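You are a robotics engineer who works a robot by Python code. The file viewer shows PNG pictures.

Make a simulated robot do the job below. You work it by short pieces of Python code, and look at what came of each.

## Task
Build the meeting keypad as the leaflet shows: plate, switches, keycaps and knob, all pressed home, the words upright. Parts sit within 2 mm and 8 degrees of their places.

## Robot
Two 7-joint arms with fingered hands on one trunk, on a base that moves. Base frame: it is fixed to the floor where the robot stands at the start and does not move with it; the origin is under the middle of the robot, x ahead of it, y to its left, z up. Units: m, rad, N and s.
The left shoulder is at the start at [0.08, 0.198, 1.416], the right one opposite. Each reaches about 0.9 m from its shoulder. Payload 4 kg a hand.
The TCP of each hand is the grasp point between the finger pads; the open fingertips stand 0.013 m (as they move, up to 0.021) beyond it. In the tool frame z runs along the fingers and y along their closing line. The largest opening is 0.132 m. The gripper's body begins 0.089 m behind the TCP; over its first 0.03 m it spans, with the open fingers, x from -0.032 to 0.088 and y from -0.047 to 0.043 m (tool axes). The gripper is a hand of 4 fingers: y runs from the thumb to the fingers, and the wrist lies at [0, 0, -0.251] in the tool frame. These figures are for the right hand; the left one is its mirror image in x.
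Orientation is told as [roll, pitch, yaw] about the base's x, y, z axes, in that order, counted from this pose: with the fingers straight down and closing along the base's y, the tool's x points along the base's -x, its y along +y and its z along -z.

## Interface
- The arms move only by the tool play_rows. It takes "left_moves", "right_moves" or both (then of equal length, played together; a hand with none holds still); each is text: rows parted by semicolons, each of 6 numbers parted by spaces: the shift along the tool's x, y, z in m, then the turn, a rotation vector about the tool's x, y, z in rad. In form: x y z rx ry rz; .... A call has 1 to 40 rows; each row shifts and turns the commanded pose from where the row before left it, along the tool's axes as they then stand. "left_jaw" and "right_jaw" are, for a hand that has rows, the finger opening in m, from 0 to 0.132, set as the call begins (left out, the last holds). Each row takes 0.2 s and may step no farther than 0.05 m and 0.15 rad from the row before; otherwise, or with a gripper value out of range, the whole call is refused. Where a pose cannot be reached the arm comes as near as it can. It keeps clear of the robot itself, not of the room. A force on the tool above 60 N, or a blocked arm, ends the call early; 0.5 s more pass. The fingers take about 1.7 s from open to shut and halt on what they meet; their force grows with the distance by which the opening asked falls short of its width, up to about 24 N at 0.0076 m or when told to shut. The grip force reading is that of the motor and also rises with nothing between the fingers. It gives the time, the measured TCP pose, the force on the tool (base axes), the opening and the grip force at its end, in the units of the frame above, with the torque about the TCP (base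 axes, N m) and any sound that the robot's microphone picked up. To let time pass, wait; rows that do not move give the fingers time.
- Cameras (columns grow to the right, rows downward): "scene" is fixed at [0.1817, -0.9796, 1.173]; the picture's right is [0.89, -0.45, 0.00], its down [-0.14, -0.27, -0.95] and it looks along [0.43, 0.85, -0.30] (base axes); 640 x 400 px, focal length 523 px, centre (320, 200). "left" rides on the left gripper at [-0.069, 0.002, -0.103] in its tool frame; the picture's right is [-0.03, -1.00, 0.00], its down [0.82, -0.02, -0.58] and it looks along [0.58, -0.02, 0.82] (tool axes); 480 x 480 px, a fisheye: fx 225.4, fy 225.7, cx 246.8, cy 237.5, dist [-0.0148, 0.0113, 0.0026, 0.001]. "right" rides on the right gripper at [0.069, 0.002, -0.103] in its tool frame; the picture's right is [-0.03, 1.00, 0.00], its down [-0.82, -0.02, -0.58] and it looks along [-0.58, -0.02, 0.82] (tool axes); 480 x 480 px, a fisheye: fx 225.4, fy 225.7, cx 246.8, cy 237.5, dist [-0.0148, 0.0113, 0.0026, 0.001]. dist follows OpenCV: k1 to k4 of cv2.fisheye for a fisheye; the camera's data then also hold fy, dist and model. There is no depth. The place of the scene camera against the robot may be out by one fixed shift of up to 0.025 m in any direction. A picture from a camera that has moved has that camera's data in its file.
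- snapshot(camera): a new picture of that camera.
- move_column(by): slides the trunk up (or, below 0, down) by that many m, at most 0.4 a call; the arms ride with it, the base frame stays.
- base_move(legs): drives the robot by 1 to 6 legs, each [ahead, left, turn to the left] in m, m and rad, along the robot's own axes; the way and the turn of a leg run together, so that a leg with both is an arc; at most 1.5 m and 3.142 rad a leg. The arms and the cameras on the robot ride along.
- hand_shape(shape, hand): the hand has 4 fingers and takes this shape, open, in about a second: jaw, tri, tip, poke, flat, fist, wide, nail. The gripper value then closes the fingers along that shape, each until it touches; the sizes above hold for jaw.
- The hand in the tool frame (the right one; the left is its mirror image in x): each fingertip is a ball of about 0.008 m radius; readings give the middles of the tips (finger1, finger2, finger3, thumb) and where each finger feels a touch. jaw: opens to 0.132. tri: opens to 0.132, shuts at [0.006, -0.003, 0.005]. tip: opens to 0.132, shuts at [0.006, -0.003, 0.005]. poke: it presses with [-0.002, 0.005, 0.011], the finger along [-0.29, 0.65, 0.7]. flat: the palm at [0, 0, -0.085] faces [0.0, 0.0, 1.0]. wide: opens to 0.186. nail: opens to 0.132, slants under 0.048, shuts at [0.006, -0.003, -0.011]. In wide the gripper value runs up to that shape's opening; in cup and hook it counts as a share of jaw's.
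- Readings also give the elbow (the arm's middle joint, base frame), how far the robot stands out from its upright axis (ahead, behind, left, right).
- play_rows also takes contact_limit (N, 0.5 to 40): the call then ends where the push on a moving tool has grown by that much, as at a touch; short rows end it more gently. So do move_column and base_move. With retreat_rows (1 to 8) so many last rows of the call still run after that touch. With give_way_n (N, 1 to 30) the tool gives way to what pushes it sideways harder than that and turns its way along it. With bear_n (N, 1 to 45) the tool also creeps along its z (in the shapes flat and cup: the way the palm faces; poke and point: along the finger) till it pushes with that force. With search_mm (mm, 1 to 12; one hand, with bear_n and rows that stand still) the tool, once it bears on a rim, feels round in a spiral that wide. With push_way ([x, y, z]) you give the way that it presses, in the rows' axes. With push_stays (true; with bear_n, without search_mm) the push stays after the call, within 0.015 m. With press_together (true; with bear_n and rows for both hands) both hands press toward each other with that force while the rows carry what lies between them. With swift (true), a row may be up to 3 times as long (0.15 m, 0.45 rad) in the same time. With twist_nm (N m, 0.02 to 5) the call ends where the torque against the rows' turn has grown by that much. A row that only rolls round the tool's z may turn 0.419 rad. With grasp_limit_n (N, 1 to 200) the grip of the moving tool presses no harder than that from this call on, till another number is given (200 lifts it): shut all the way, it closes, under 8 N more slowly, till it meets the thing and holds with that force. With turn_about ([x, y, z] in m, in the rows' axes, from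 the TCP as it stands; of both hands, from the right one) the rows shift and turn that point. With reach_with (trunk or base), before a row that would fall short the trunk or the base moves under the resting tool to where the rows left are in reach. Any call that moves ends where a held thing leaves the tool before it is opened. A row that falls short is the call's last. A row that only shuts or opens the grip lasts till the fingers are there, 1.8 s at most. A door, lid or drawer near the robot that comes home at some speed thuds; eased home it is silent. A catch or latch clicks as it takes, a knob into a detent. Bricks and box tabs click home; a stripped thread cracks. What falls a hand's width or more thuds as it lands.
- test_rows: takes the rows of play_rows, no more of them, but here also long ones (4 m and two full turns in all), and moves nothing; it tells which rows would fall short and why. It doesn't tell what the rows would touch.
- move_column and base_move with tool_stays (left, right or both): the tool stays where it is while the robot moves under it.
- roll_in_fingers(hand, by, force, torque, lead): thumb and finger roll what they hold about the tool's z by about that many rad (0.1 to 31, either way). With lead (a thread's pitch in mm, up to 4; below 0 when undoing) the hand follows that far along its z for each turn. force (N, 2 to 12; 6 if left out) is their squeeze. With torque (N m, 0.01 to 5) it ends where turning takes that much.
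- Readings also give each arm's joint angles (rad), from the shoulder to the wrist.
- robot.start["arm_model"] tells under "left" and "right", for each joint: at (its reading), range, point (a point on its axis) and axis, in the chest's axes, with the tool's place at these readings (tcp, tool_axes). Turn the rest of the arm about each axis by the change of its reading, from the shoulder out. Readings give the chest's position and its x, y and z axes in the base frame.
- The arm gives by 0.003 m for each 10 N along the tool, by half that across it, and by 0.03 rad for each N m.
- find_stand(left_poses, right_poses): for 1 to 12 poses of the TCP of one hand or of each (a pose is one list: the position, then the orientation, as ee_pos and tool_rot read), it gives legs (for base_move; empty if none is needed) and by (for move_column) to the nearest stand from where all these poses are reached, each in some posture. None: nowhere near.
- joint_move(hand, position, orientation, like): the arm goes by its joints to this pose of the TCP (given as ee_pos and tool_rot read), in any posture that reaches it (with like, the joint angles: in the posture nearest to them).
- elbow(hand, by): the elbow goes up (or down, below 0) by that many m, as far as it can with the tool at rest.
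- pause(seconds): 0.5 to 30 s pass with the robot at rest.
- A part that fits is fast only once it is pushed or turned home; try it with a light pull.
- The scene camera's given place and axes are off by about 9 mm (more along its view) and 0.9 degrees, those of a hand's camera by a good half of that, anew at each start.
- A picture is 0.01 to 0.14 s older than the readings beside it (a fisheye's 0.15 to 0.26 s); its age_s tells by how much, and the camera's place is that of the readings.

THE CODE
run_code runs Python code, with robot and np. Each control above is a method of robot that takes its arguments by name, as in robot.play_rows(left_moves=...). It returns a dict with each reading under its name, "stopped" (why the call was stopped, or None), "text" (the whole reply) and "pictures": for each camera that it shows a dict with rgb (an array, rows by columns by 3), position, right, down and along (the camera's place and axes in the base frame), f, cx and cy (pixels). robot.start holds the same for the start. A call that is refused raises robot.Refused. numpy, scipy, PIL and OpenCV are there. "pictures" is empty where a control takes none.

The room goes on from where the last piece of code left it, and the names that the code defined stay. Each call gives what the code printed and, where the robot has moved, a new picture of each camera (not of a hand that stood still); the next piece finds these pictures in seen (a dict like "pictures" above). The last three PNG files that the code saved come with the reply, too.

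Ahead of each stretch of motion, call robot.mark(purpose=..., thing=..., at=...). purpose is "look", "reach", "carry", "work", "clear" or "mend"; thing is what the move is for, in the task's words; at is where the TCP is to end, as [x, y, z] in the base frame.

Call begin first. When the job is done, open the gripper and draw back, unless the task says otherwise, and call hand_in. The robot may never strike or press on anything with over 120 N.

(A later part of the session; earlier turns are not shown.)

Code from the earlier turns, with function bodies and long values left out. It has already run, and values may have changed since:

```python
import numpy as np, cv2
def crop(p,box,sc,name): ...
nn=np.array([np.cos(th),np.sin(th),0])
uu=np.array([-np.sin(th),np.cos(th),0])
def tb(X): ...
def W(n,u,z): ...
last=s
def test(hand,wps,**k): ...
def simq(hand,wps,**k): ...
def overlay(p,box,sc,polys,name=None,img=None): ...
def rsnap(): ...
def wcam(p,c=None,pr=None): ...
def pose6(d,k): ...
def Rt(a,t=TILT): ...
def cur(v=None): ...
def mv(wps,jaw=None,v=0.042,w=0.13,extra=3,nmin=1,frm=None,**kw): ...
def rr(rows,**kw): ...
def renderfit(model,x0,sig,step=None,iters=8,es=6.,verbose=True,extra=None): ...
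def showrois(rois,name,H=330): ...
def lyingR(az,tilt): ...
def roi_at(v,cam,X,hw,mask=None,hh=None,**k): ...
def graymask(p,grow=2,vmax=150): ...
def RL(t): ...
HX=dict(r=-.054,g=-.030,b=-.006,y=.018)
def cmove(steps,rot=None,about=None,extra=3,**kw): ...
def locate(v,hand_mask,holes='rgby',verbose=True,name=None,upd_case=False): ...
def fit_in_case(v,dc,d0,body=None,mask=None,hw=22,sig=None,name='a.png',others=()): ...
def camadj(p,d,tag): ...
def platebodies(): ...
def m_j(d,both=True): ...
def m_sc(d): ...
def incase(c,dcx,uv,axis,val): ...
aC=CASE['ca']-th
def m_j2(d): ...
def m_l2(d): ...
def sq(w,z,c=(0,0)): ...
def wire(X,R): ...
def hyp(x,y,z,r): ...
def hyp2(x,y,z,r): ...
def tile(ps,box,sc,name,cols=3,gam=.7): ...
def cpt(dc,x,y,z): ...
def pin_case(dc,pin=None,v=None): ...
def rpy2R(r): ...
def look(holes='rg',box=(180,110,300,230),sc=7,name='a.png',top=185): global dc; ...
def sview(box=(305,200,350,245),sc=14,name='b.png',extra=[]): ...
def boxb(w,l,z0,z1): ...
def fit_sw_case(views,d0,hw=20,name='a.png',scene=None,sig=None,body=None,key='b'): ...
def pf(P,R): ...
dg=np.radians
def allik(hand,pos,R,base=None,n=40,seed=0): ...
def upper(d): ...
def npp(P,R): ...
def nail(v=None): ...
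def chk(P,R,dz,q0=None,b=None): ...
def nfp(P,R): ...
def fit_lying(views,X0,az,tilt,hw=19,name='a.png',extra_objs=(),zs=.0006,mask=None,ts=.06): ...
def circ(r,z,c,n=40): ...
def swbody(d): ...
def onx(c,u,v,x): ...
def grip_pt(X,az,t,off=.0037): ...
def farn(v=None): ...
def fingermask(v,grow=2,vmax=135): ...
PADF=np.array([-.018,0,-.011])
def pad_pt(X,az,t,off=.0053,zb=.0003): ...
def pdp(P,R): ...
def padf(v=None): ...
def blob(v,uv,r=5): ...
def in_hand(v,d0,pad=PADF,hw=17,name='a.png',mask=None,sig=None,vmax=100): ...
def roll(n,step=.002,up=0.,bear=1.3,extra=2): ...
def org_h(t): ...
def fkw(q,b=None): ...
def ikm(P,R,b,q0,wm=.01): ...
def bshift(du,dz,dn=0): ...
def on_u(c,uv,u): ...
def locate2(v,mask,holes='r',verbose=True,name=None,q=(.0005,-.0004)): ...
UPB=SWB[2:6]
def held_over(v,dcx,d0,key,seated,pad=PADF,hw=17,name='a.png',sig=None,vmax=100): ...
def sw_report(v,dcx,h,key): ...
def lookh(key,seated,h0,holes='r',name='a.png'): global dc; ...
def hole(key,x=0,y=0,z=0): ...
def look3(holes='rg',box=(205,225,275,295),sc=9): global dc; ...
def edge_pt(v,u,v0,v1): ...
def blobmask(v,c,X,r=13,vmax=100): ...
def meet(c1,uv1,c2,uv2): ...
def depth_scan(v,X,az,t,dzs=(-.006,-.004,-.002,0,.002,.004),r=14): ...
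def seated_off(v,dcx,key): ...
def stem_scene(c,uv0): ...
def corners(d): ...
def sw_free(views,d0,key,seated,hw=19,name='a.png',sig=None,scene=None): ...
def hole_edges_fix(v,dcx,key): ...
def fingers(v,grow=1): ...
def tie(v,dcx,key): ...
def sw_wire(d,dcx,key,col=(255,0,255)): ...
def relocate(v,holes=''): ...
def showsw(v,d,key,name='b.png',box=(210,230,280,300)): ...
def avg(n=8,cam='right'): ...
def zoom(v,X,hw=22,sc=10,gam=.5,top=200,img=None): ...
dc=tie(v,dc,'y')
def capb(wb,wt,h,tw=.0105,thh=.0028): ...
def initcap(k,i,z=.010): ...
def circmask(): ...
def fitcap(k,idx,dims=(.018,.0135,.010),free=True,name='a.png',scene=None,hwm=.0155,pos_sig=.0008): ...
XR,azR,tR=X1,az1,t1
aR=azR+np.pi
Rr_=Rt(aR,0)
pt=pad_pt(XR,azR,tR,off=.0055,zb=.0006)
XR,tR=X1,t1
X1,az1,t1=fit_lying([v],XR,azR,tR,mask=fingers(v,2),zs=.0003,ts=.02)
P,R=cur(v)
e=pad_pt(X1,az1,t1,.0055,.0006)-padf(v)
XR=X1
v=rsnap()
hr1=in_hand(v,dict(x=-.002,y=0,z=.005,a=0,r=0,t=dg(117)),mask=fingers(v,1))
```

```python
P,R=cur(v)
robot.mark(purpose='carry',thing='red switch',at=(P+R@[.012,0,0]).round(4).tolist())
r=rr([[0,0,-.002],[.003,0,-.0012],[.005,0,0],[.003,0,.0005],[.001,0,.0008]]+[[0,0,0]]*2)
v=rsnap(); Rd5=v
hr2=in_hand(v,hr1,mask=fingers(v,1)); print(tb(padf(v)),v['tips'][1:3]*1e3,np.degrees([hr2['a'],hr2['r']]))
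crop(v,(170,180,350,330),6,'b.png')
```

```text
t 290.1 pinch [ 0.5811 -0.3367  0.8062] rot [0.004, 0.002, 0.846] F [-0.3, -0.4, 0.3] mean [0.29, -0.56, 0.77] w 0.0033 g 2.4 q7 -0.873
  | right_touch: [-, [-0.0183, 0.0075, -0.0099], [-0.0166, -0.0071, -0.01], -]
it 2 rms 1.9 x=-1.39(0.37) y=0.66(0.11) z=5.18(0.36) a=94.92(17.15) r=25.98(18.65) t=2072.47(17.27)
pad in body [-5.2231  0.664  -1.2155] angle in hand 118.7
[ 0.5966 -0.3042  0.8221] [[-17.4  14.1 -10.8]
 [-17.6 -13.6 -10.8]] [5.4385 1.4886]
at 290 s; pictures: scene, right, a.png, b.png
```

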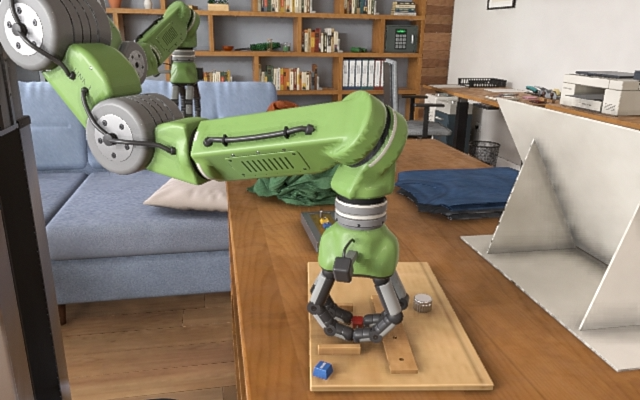

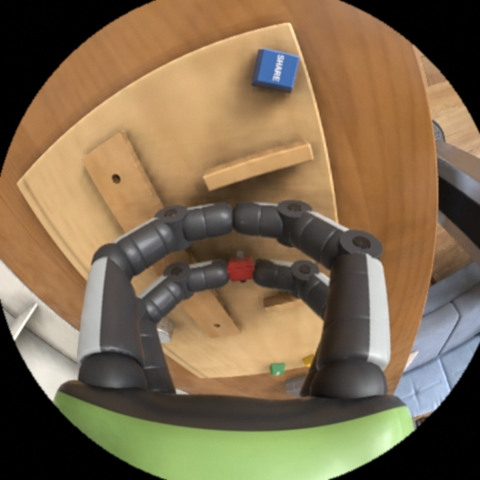

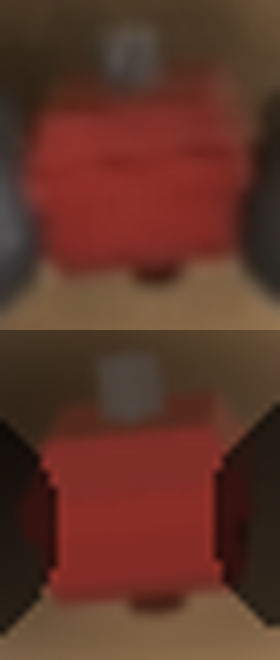

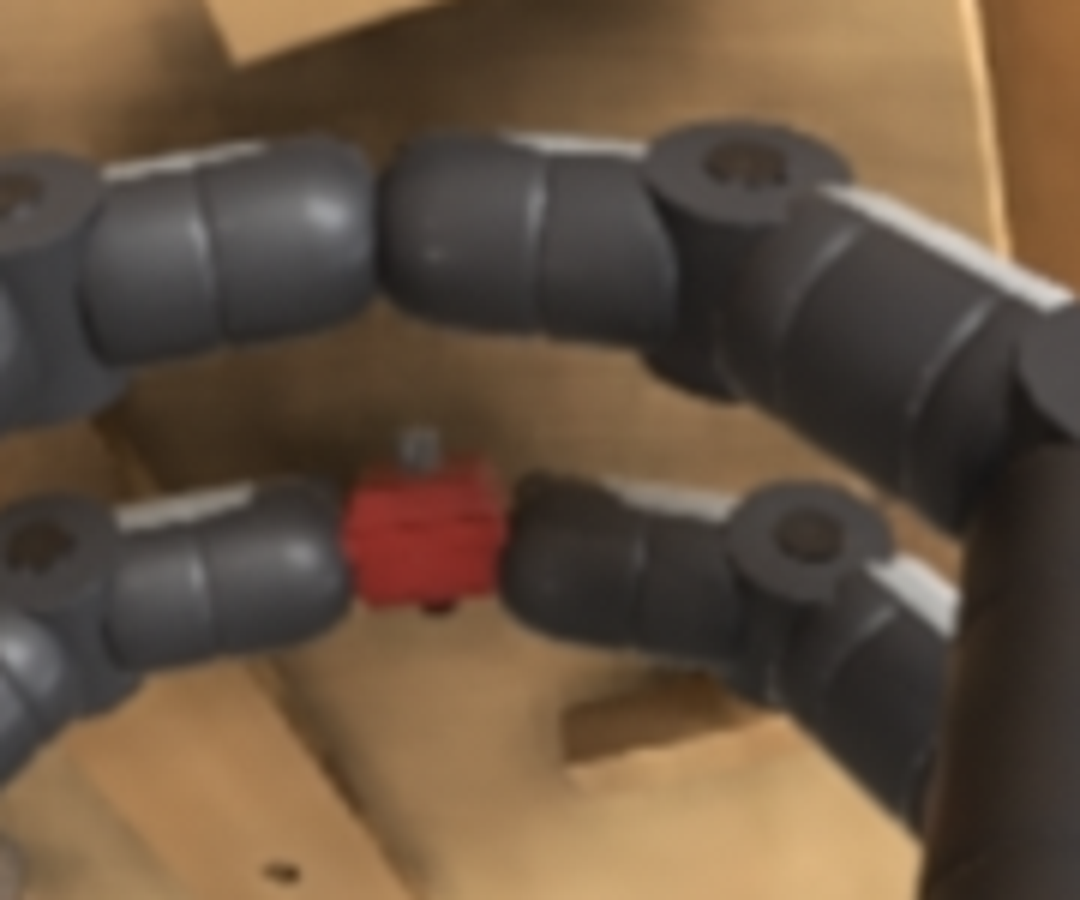

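```python
P,R=cur(v)
robot.mark(purpose='work',thing='red switch',at=(P+R@[-.0066,0,0]).round(4).tolist())
r=roll(3,step=.0022,up=.0002,bear=1.1,extra=2)
v=rsnap(); Rd6=v
res=[in_hand(v,dict(hr2,t=dg(t_),x=x_),mask=fingers(v,1)) for t_,x_ in ((105,-.001),(90,.0005))]
hr3=min(res,key=lambda d:d['_cost']); hr3=in_hand(v,hr3,mask=fingers(v,1)); print(tb(padf(v)),v['tips'][1:3]*1e3,np.degrees([hr3['a'],hr3['r']]))
crop(v,(170,180,350,330),6,'b.png')
```

```text
t 291.3 pinch [ 0.5835 -0.3318  0.8056] rot [0.004, 0.002, 0.846] F [0.9, 0.2, 0.4] mean [0.08, -0.28, 0.51] w 0.0033 g 1.7 q7 -0.859
  | right_touch: [-, [-0.0178, 0.0088, -0.0097], [-0.017, -0.007, -0.0102], -]
it 5 rms 2.1 x=-0.79(0.35) y=0.64(0.10) z=5.35(0.36) a=95.30(16.72) r=25.15(19.24) t=1969.02(16.81)
pad in body [-5.2475  0.6932 -1.292 ] angle in hand 112.8
it 7 rms 2.0 x=-0.80(0.35) y=0.67(0.10) z=5.38(0.36) a=100.80(16.93) r=23.22(19.04) t=1981.30(17.09)
pad in body [-5.2607  0.7065 -1.348 ] angle in hand 113.5
it 3 rms 2.1 x=-1.01(0.38) y=0.64(0.12) z=5.58(0.38) a=94.52(16.09) r=36.01(17.48) t=1975.54(16.69)
pad in body [-5.5282  0.7464 -1.2031] angle in hand 113.2
[ 0.599  -0.2993  0.8215] [[-17.4  14.1 -10.8]
 [-17.6 -13.6 -10.8]] [5.4154 2.0633]
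at 291 s; pictures: scene, right, a.png, b.png
```

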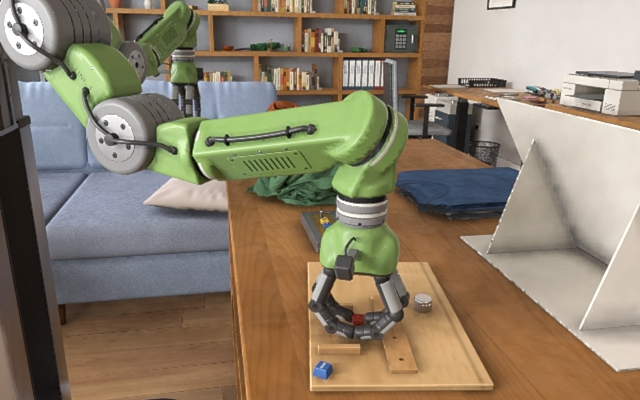

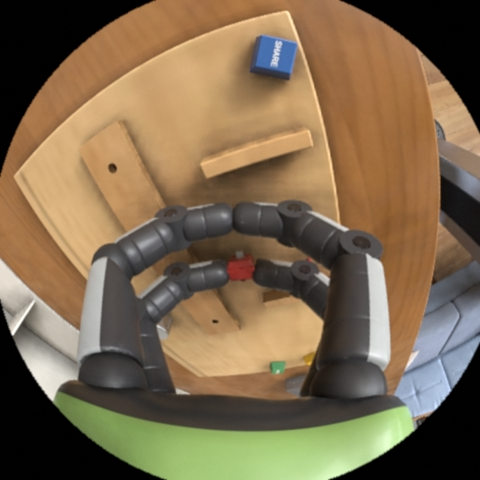

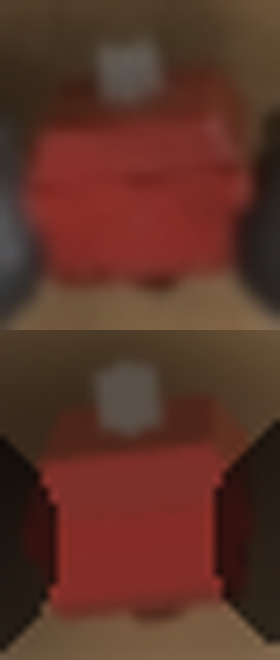

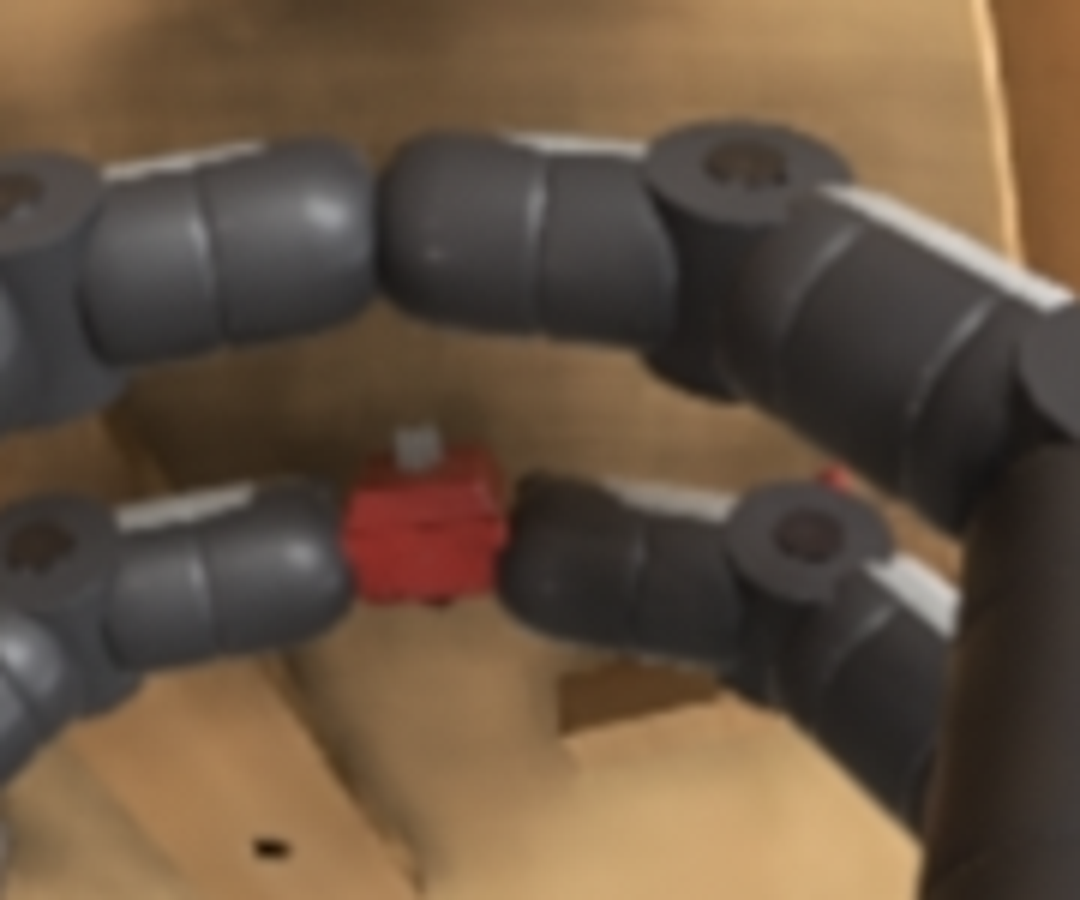

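```python
P,R=cur(v); p0=padf(v); Rk=Rt(aC,0); tg=W(.605,-.183,p0[2]+.002)
robot.mark(purpose='carry',thing='red switch',at=pdp(tg,Rk)[0].round(4).tolist())
r=mv([pdp(p0+[0,0,.015],Rt(aR+.03,0)),pdp(W(.604,-.205,p0[2]+.018),Rt(aC-.06,0)),pdp(tg,Rk)],v=.022,extra=2)
v=rsnap(); Rd7=v
hr4=in_hand(v,hr3,mask=fingers(v,1)); print(tb(padf(v)),v['tips'][1:3]*1e3,np.degrees([hr4['a'],hr4['r']]))
crop(v,(170,180,350,330),6,'b.png')
```

```text
t 293.4 pinch [ 0.6082 -0.2181  0.8075] rot [0.003, 0.002, 1.323] F [0.4, -0.1, 0.2] mean [0.15, 0.13, -0.01] w 0.0029 g 2.8 q7 -1.096
  | right_touch: [-, [-0.0179, 0.0083, -0.0099], [-0.0167, -0.0077, -0.0101], -]
it 3 rms 2.5 x=-1.47(0.34) y=0.75(0.09) z=5.99(0.35) a=69.35(15.12) r=9.12(15.86) t=2059.52(16.68)
pad in body [-5.9984  0.7045 -1.467 ] angle in hand 118.0
[ 0.6071 -0.1821  0.8235] [[-17.4  14.1 -10.8]
 [-17.6 -13.6 -10.8]] [3.9733 0.5224]
at 293 s; pictures: scene, right, a.png, b.png
```

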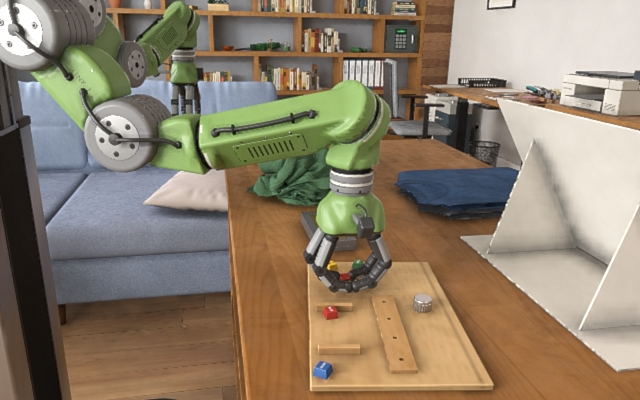

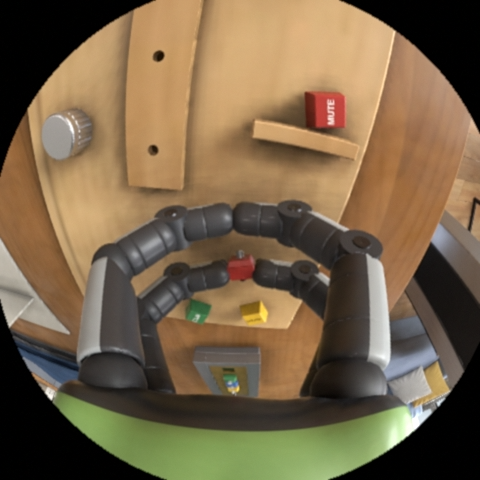

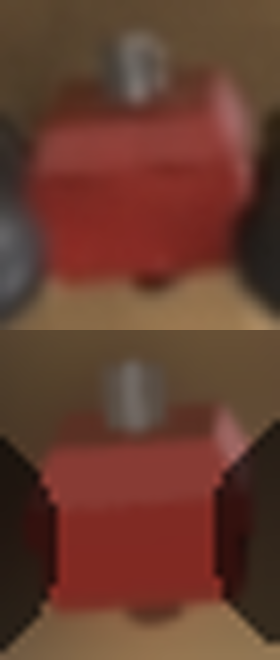

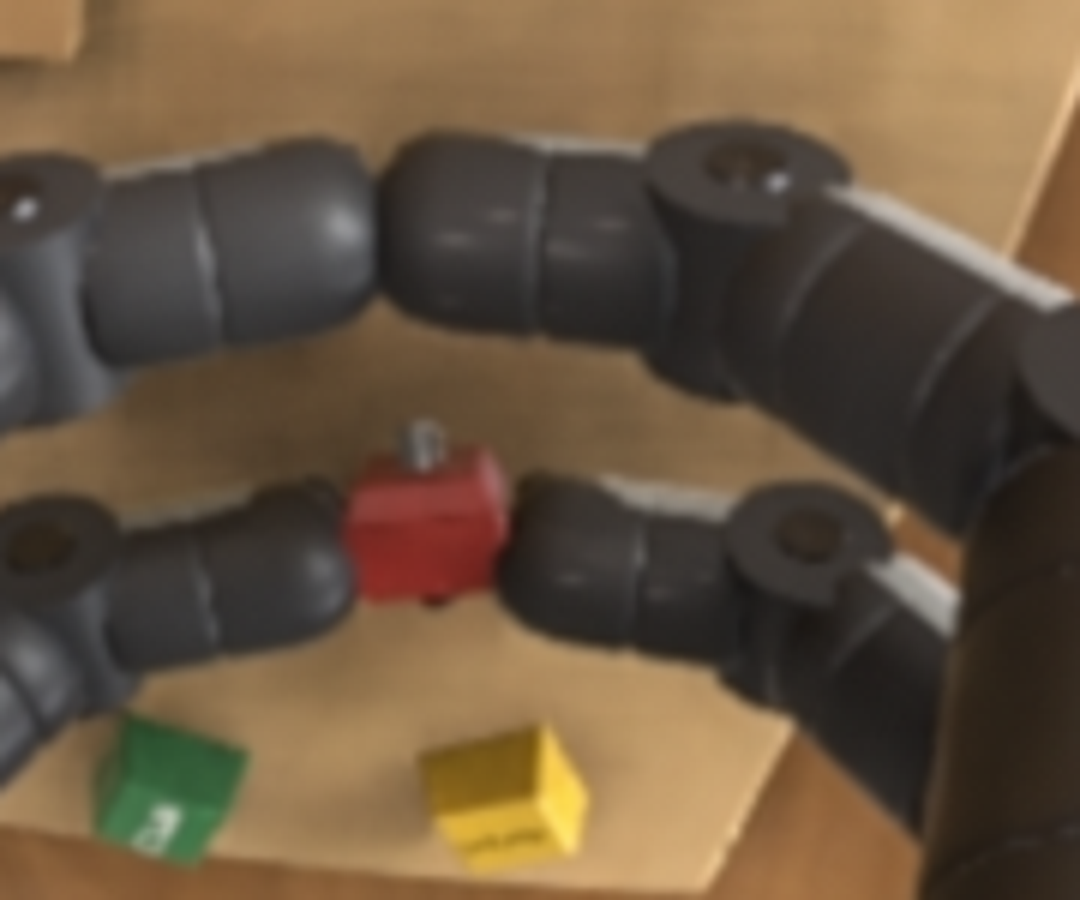

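```python
P,R=cur(v)
robot.mark(purpose='work',thing='red switch',at=(P+R@[-.007,0,.002]).round(4).tolist())
r=rr([[0,0,.001],[0,0,.001],[0,0,0],[0,0,0]]+[[-.0018,0,0]]*4+[[0,0,0]]*2,bear_n=1.8)
v=rsnap(); Rd8=v
res=[in_hand(v,dict(hr4,t=dg(t_),x=x_,z=.005),mask=fingers(v,1)) for t_,x_ in ((105,-.001),(88,.0005))]
hr5=min(res,key=lambda d:d['_cost']); hr5=in_hand(v,hr5,mask=fingers(v,1)); print(tb(padf(v)),v['tips'][1:3]*1e3,np.degrees([hr5['a'],hr5['r']]))
crop(v,(170,180,350,330),6,'b.png')
```

```text
t 295.7 pinch [ 0.6071 -0.2109  0.805 ] rot [0.002, 0.002, 1.323] F [0.8, -0.6, 1.4] mean [-0.08, -0.25, 1.02] w 0.0031 g 3.0 q7 -1.072
  | right_touch: [-, [-0.0173, 0.0077, -0.012], [-0.0161, -0.0062, -0.011], -]
it 5 rms 2.7 x=0.25(0.30) y=0.87(0.10) z=5.30(0.33) a=104.82(13.18) r=-15.60(12.95) t=1626.75(16.66)
pad in body [-5.2958  0.81   -0.45  ] angle in hand 93.2
it 6 rms 2.6 x=0.57(0.29) y=0.77(0.11) z=4.93(0.32) a=84.99(13.55) r=-17.30(13.37) t=1619.91(16.23)
pad in body [-4.9089  0.7332 -0.747 ] angle in hand 92.8
it 0 rms 2.6 x=0.57(0.29) y=0.77(0.11) z=4.93(0.32) a=84.99(13.55) r=-17.30(13.37) t=1619.91(16.23)
pad in body [-4.9089  0.7332 -0.747 ] angle in hand 92.8
[ 0.606  -0.1748  0.8209] [[-17.4  14.1 -10.8]
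 [-17.6 -13.6 -10.8]] [ 4.8699 -0.9909]
at 296 s; pictures: scene, right, a.png, b.png
```

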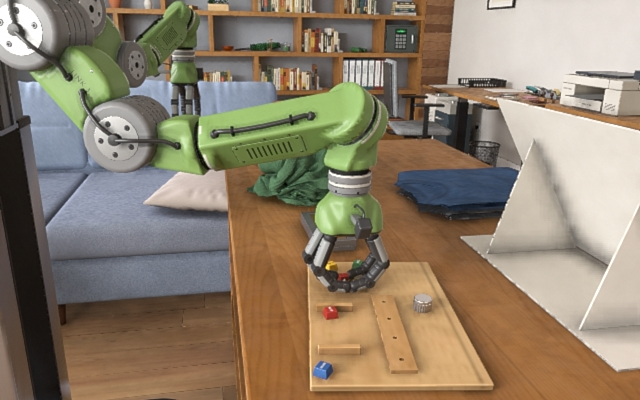

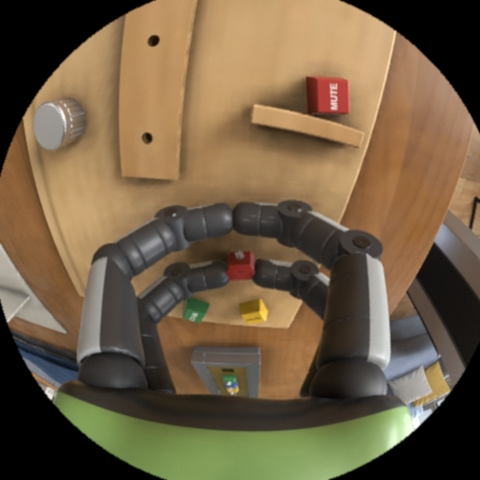

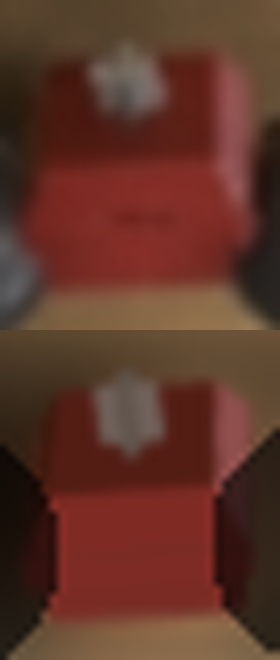

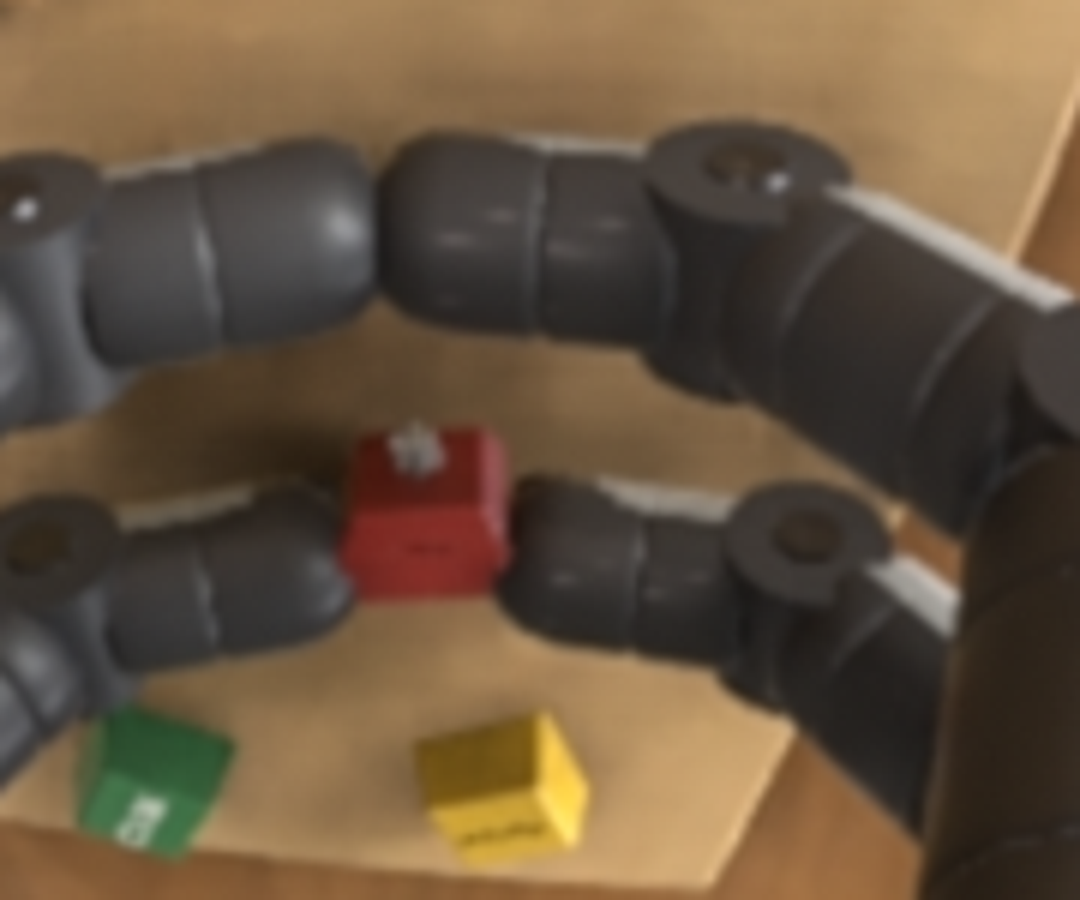

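```python
P,R=cur(v)
robot.mark(purpose='reach',thing='red switch',at=(P+R@[.0015,0,-.001]).round(4).tolist())
r=rr([[0,0,-.0003],[0,0,0],[0,0,0],[0,0,-.0003],[0,0,0],[0,0,0]],right_jaw=.017)
v=rsnap(); Rd9=v
X0=padf(v)+R@[.0006,.0007,.005]
X1,az1,t1=fit_lying([v],X0,aC+np.pi+dg(5),dg(90),mask=fingers(v,2),zs=.001,ts=.15); P,R=cur(v)
print('pad now',tb(padf(v)),'pad in body',lyingR(az1,t1).T@(padf(v)-X1)*1e3, np.degrees(az1-np.pi), 'hand heading',np.degrees(np.arctan2(-R[:,0]@uu,-R[:,0]@nn)))
crop(v,(170,180,350,330),6,'b.png')
```

```text
t 297.8 pinch [ 0.6069 -0.2106  0.805 ] rot [0.002, 0.002, 1.323] F [0.0, -0.3, 0.4] mean [-0.24, -0.18, -0.04] w 0.0167 g 0.0 q7 -1.07
it 4 rms 2.6 x=534.07(0.08) y=-334.79(0.16) z=815.53(0.22) az=4783.24(9.09) t=1553.47(16.41)
at [ 0.6057 -0.1746  0.8155] az 274.1 tilt 89.0
pad now [ 0.6058 -0.1746  0.8209] pad in body [-5.4127  0.0957  0.1029] 94.0597280108091 hand heading 91.83013570277396
at 298 s; pictures: scene, right, a.png, b.png
```

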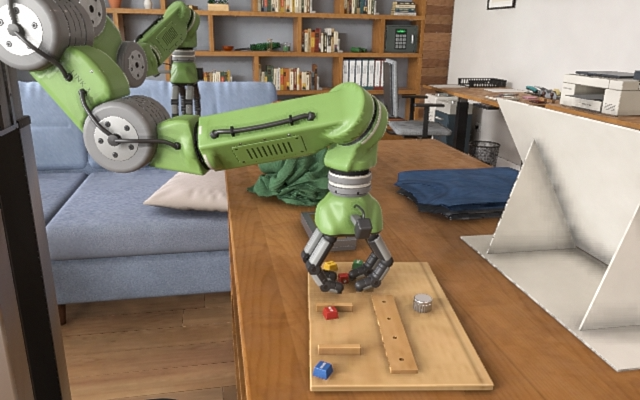

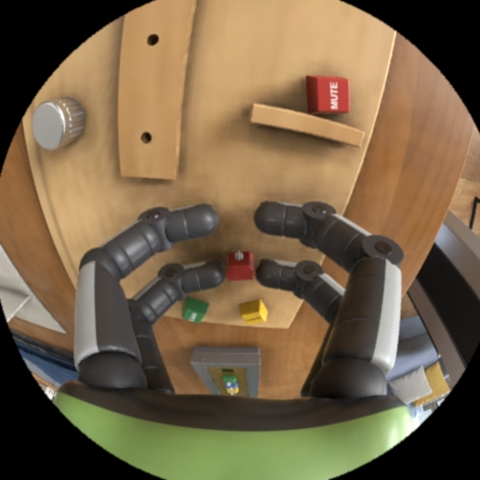

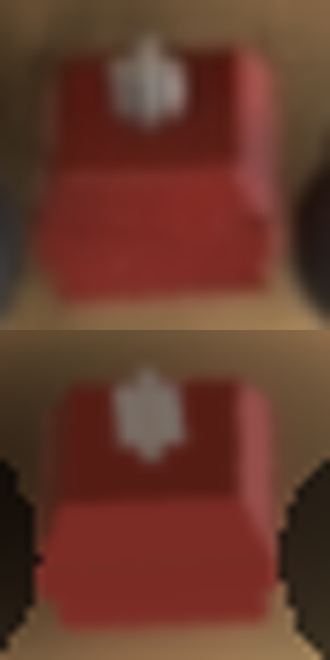

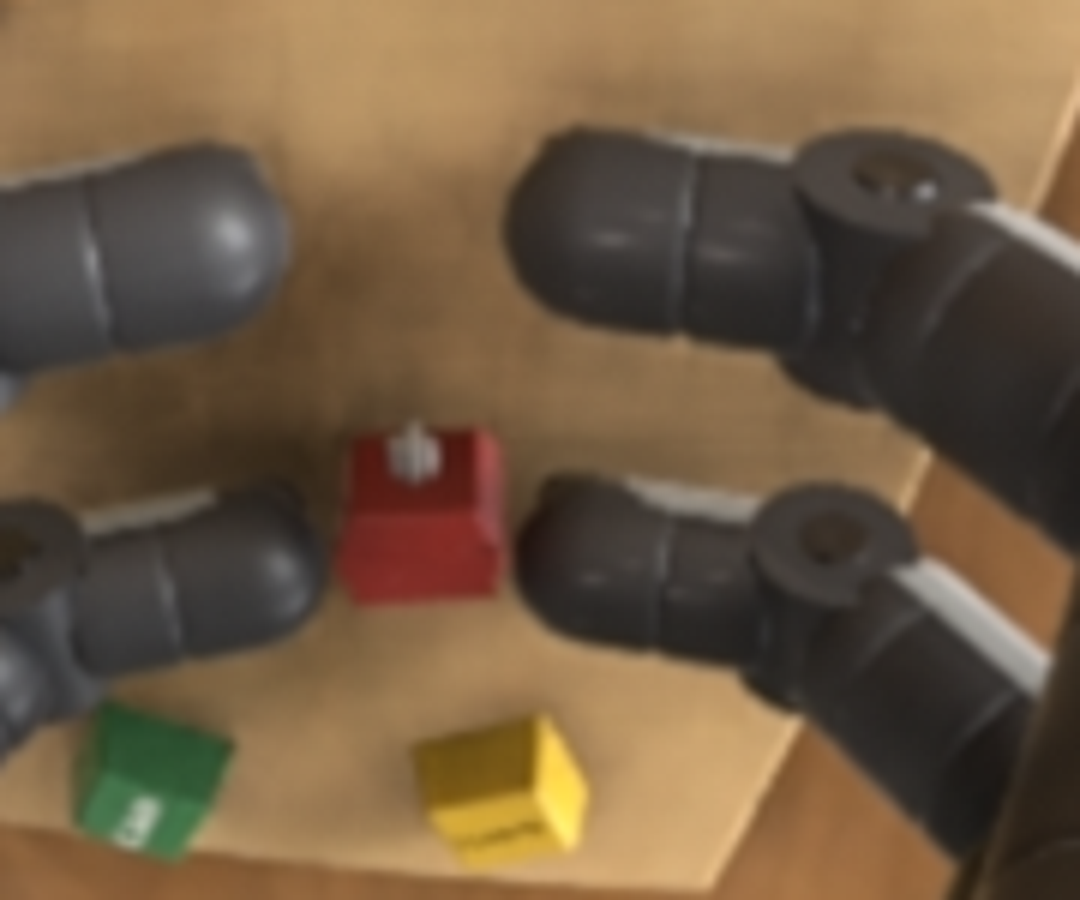

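```python
XR,azR,tR=X1,az1,t1
r=cmove([[-.0007,0,.0004],[-.0006,0,.0004]],rot=[0,0,dg(2.2)],about=PADF,extra=3)
v=rsnap(); Rd10=v
X1,az1,t1=fit_lying([v],XR+[0,0,.0004],azR,dg(90),mask=fingers(v,2),zs=.0004,ts=.02); P,R=cur(v)
print('pad now',tb(padf(v)),'pad in body',lyingR(az1,t1).T@(padf(v)-X1)*1e3, np.degrees(az1-np.pi), 'hand heading',np.degrees(np.arctan2(-R[:,0]@uu,-R[:,0]@nn)))
crop(v,(200,230,290,300),10,'b.png')
```

```text
t 298.9 pinch [ 0.6093 -0.2125  0.8056] rot [-0.004, 0.004, 1.366] F [0.8, 0.2, 0.1] mean [0.02, 0.06, -0.03] w 0.0167 g 0.0 q7 -1.11
it 4 rms 2.6 x=534.59(0.07) y=-335.70(0.16) z=815.59(0.17) az=4797.96(8.59) t=1569.33(11.65)
at [ 0.6064 -0.1753  0.8156] az 274.9 tilt 89.9
pad now [ 0.6065 -0.1765  0.8215] pad in body [-5.8962  0.0259  1.1655] 94.90277704383182 hand heading 94.25361951063758
at 299 s; pictures: scene, a.png, b.png
```

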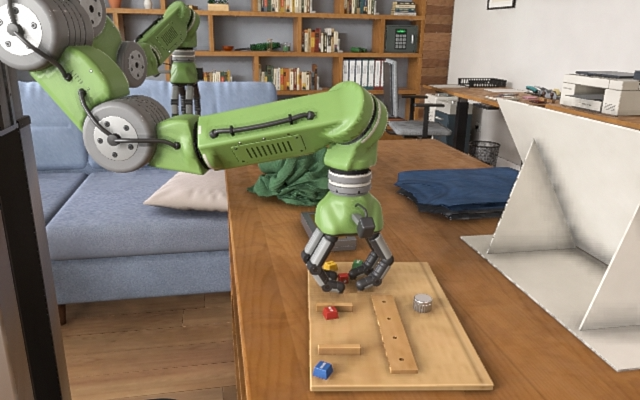

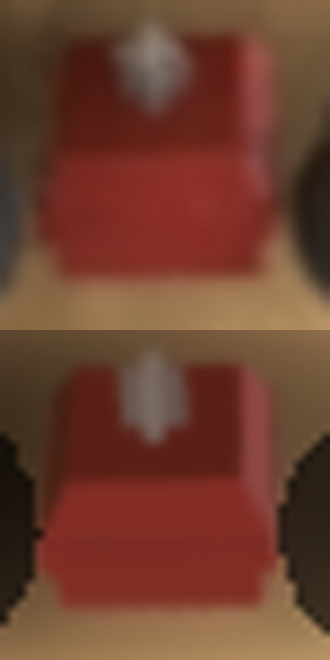

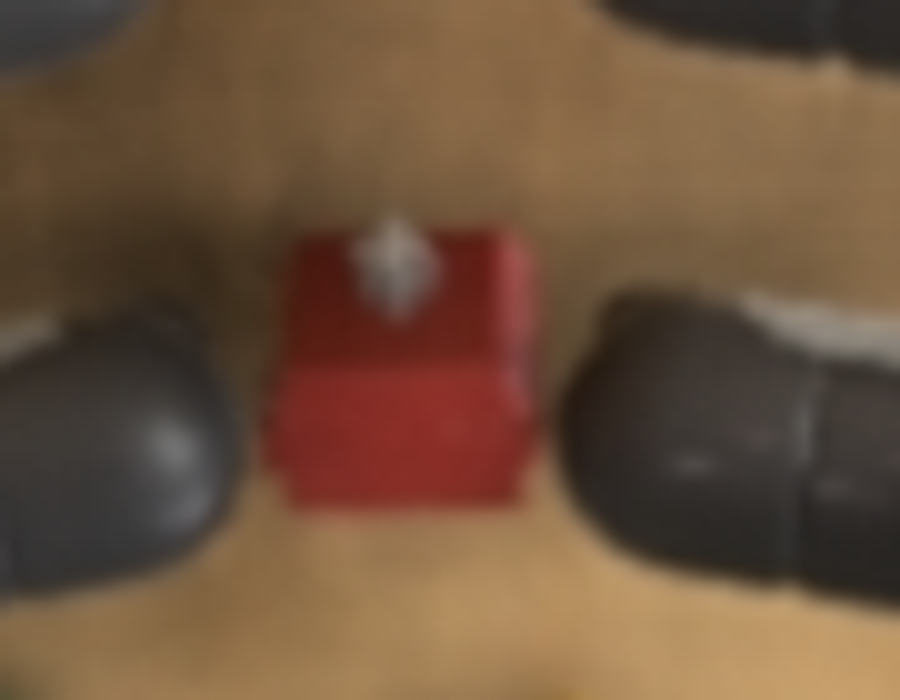

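```python
r=rr([[0,0,0]]*7,right_jaw=0.,grasp_limit_n=2.5)
v=rsnap(); Rd11=v
hr6=in_hand(v,dict(x=-.001,y=0,z=.0056,a=0,r=0,t=dg(90)),mask=fingers(v,1)); print(tb(padf(v)),v['tips'][1:3]*1e3,np.degrees([hr6['a'],hr6['r']]))
crop(v,(200,230,290,300),10,'b.png')
# plan the carry
Rins=Rt(aC,dg(-58)); tgt=cpt(dc,HX['r']-.001,-.0004,.017)
print(chk(*pdp(tgt,Rins),0,q0=last['right_joint angles']))
p0=padf(v)
wps=[pdp(p0+[0,0,.018]+W(0,.003,0),Rt(aC+.02,dg(-6))),pdp(W(.618,-.11,.850),Rt(aC,dg(-32))),pdp(tgt,Rins)]
test('right',wps); simq('right',wps); print(tb(tgt))
```

```text
t 301.5 pinch [ 0.6093 -0.2123  0.8055] rot [-0.004, 0.004, 1.366] F [-0.6, 0.4, -1.3] mean [0.11, 0.01, 0.09] w 0.0037 g 2.5 q7 -1.11
  | right_touch: [-, [-0.0163, 0.0073, -0.0109], [-0.0158, -0.0082, -0.0107], -]
it 3 rms 2.9 x=0.29(0.26) y=-0.07(0.10) z=5.49(0.30) a=44.96(13.98) r=-47.95(12.13) t=1595.21(16.82)
pad in body [-5.4738 -0.3189 -0.4304] angle in hand 91.4
[ 0.6066 -0.1764  0.8213] [[-17.8  14.2 -11.6]
 [-17.7 -14.3 -11.2]] [ 2.5762 -2.7472]
[-0.57  0.34  0.33  0.74  1.27  2.51 -0.54] e=0.000 elb [0.37 0.01 1.07]
11 every row is in reach
right fingertips at the last pose, as now bent (base frame): [[0.584, -0.209, 0.872], [0.58, -0.188, 0.841], [0.607, -0.195, 0.841], [0.596, -0.212, 0.872]]
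[ 0.608 -0.19   0.834] [ 0.16 -0.1   0.59  1.35  2.16  2.28 -1.06] 0.0 elb [ 0.31 -0.11  1.04] wr [ 0.61 -0.15  1.08]
[ 0.613 -0.164  0.846] [-0.04 -0.11  0.6   1.34  1.93  2.3  -0.93] 0.0 elb [ 0.31 -0.09  1.04] wr [ 0.61 -0.07  1.08]
[ 0.619 -0.128  0.85 ] [-0.24 -0.05  0.57  1.23  1.69  2.34 -0.79] 0.0 elb [ 0.32 -0.07  1.04] wr [0.61 0.01 1.06]
[ 0.622 -0.088  0.85 ] [-0.41  0.08  0.5   1.04  1.46  2.42 -0.67] 0.0 elb [ 0.34 -0.04  1.05] wr [0.62 0.09 1.03]
[ 0.624 -0.047  0.85 ] [-0.55  0.28  0.38  0.79  1.29  2.5  -0.57] 0.0 elb [0.36 0.   1.06] wr [0.62 0.16 0.99]
[ 0.624 -0.039  0.85 ] [-0.57  0.34  0.34  0.73  1.27  2.51 -0.54] 0.0 elb [0.37 0.01 1.07] wr [0.62 0.17 0.98]
[ 0.6235 -0.0197  0.8411]
at 302 s; pictures: scene, right, a.png, b.png
```

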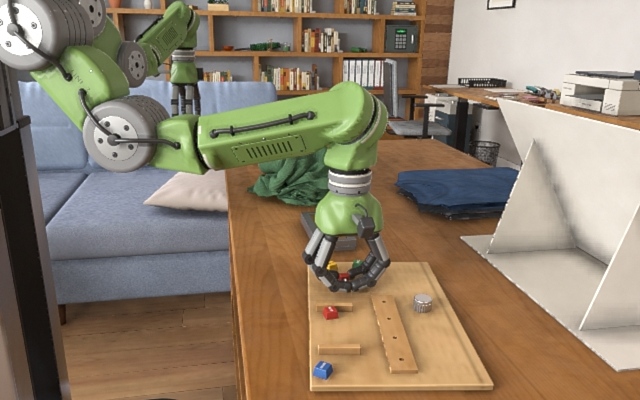

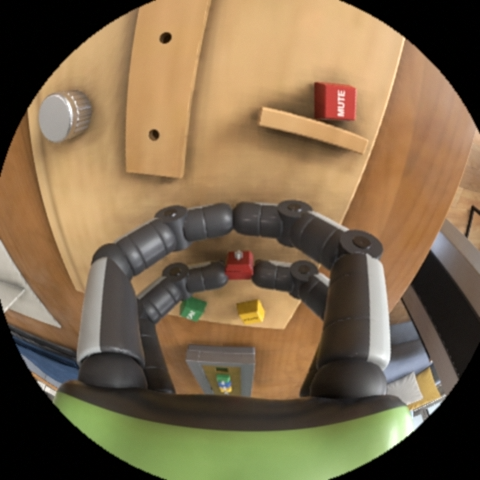

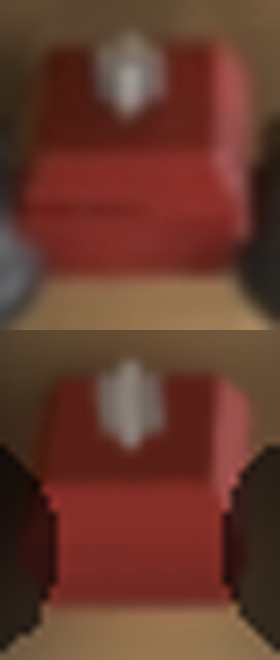

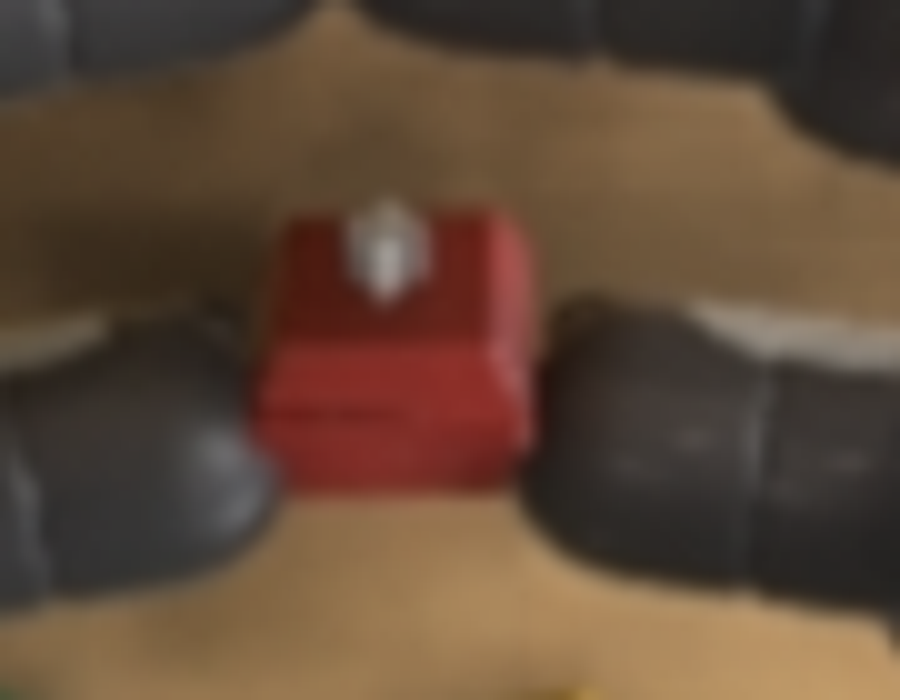

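```python
robot.mark(purpose='carry',thing='red switch',at=pdp(cpt(dc,HX['r']-.001,-.0004,.008),Rins)[0].round(4).tolist())
r=mv(wps,v=.03,w=.11,extra=3)
v=rsnap(); Rd12=v
gm=graymask(v,4,vmax=112); gm[:198]=True; gm[300:385,186:300]=True
dc=locate2(v,gm,holes='',name='c.png'); print('pad',pin_case(dc,PADF,v))
dc=tie(v,dc,'g'); print('pad',pin_case(dc,PADF,v))
hr7=held_over(v,dc,hr6,'r','gby'); sw_report(v,dc,hr7,'r')
crop(v,(190,215,300,325),9,'b.png')
```

```text
t 305.0 pinch [ 0.6244 -0.0531  0.8634] rot [0.008, 1.01, 1.325] F [0.0, -0.5, -0.5] mean [0.07, -0.05, 0.06] w 0.0038 g 2.4 q7 -0.541
  | right_touch: [-, [-0.016, 0.0062, -0.0114], [-0.0152, -0.0079, -0.0108], -]
n 25 of 39 rms px 0.17 cx=606.03(0.13) cy=-140.29(0.13) cz=822.10(0.38) ca=1315.21(3.04) cr=-0.19(2.99) cp=-0.56(2.96) qx=0.50(0.20) qy=-0.40(0.20)
pad [-52.6557  -0.9948  19.3998]
it 2 rms 2.5 x=0.07(0.07) y=0.09(0.05)
pad [-52.7296  -1.0855  19.3998]
it 1 rms 5.6 x=0.98(0.19) y=-0.16(0.06) z=5.22(0.21) a=11.81(8.38) r=-35.61(7.93) t=1574.63(11.16)
pad in body [-5.2065 -0.3346 -0.9989] angle in hand 90.2
{'origin': [-4.17, -0.86, 19.45], 'lowedge': [-6.38, -0.54, 11.26], 'band': [-10.37, -0.57, 14.77], 'highedge': [4.18, -0.97, 17.93]} lean 32.3 yaw -1.2 roll 1.9
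at 305 s; pictures: scene, right, c.png, a.png, b.png
```

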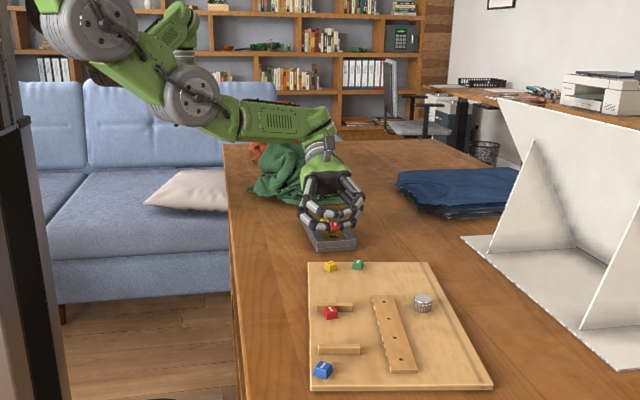

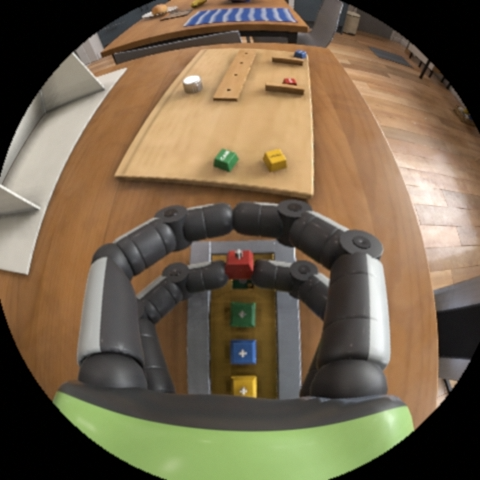

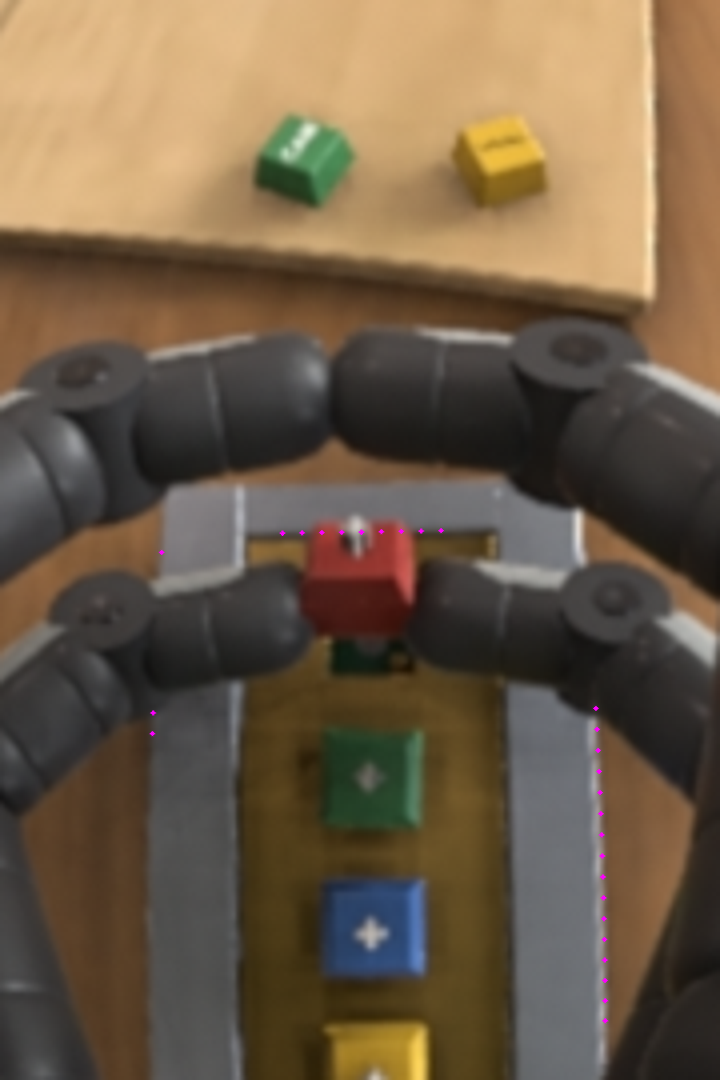

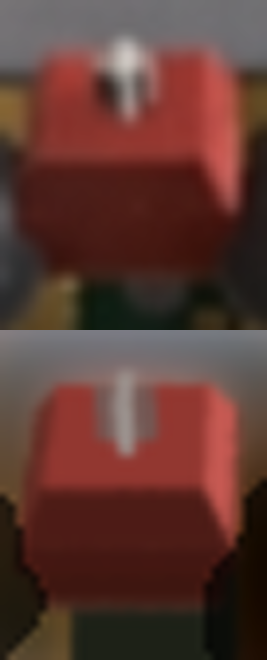

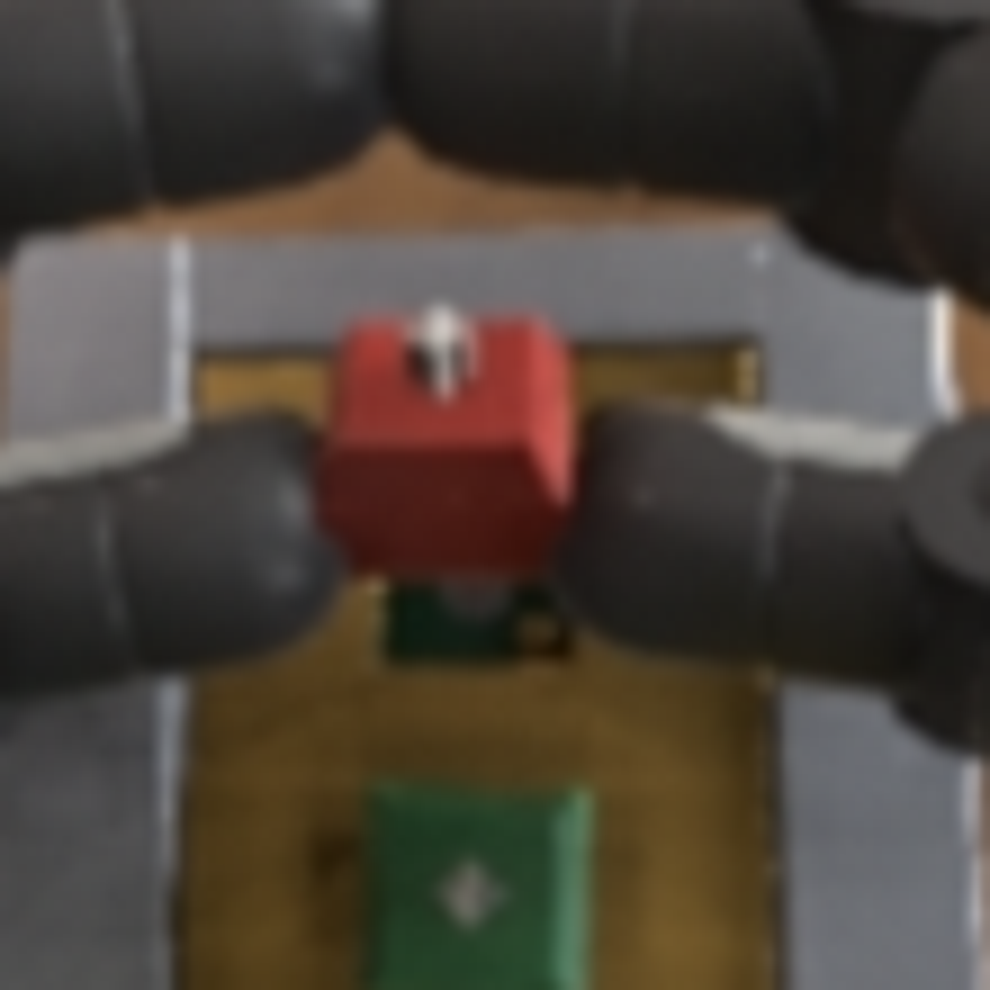

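```python
def locate_sw(v,dcx,keys,name=None,zs=.001,parts=None,verbose=True,ymax=385):
    c=wcam(v,None,cur(v)); p,Rq=pose6(dcx,'c'); rois=[]; m=fingers(v,2).copy(); m[ymax:]=False
    for k in keys:
        o=p+Rq@[HX[k]+dcx['qx'],dcx['qy'],.002]; hw=int(.0115*225/np.linalg.norm(o-c['position']))
        rois.append(roi_at(v,c,o,hw,m,blur=.62,hh=hw-1))
    def model(d):
        p,Rq=pose6(d,'c'); return [(roi,c,[((parts or {}).get(k,UPB),p+Rq@[HX[k]+d['qx'],d['qy'],-.00135],Rq)]) for k,roi in zip(keys,rois)]
    d=renderfit(model,dict(dcx,cr=0,cp=0),dict(cx=.002,cy=.002,cz=zs,ca=.004),iters=8,step=dict(ca=.004),verbose=verbose)
    if name: showrois(rois,name)
    return d
d2=locate_sw(v,dict(dc,ca=1.321),'gb',name='c.png'); print('pad',pin_case(d2,PADF,v))
sw_report(v,d2,hr7,'r')
c=wcam(v,None,cur(v)); p,Rq=pose6(d2,'c')
overlay(c,(180,230,310,380),7,[(sq(.014,0)@Rq.T+p+Rq@[HX['r']+.0005,-.0004,-.002],(0,255,255))]+[(np.array([[-.08,-.036,0],[-.08,.036,0],[.0,.036,0],[0,-.036,0],[-.08,-.036,0]])@Rq.T+p,(255,0,255))]+[(np.array([[x_,y_,0]])@Rq.T+p,(0,255,0)) for x_ in np.arange(-.08,0,.01) for y_ in (-.036,.036,-.0215,.0215)],'b.png')
```

```text
it 3 rms 2.8 cx=605.82(0.03) cy=-140.12(0.04) cz=822.46(0.18) ca=1317.91(1.75)
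pad [-52.7794  -1.1003  19.0124]
{'origin': [-4.22, -0.86, 19.06], 'lowedge': [-6.42, -0.53, 10.87], 'band': [-10.42, -0.56, 14.38], 'highedge': [4.14, -1.0, 17.55]} lean 32.4 yaw -1.3 roll 1.9
at 305 s; pictures: c.png, b.png
```

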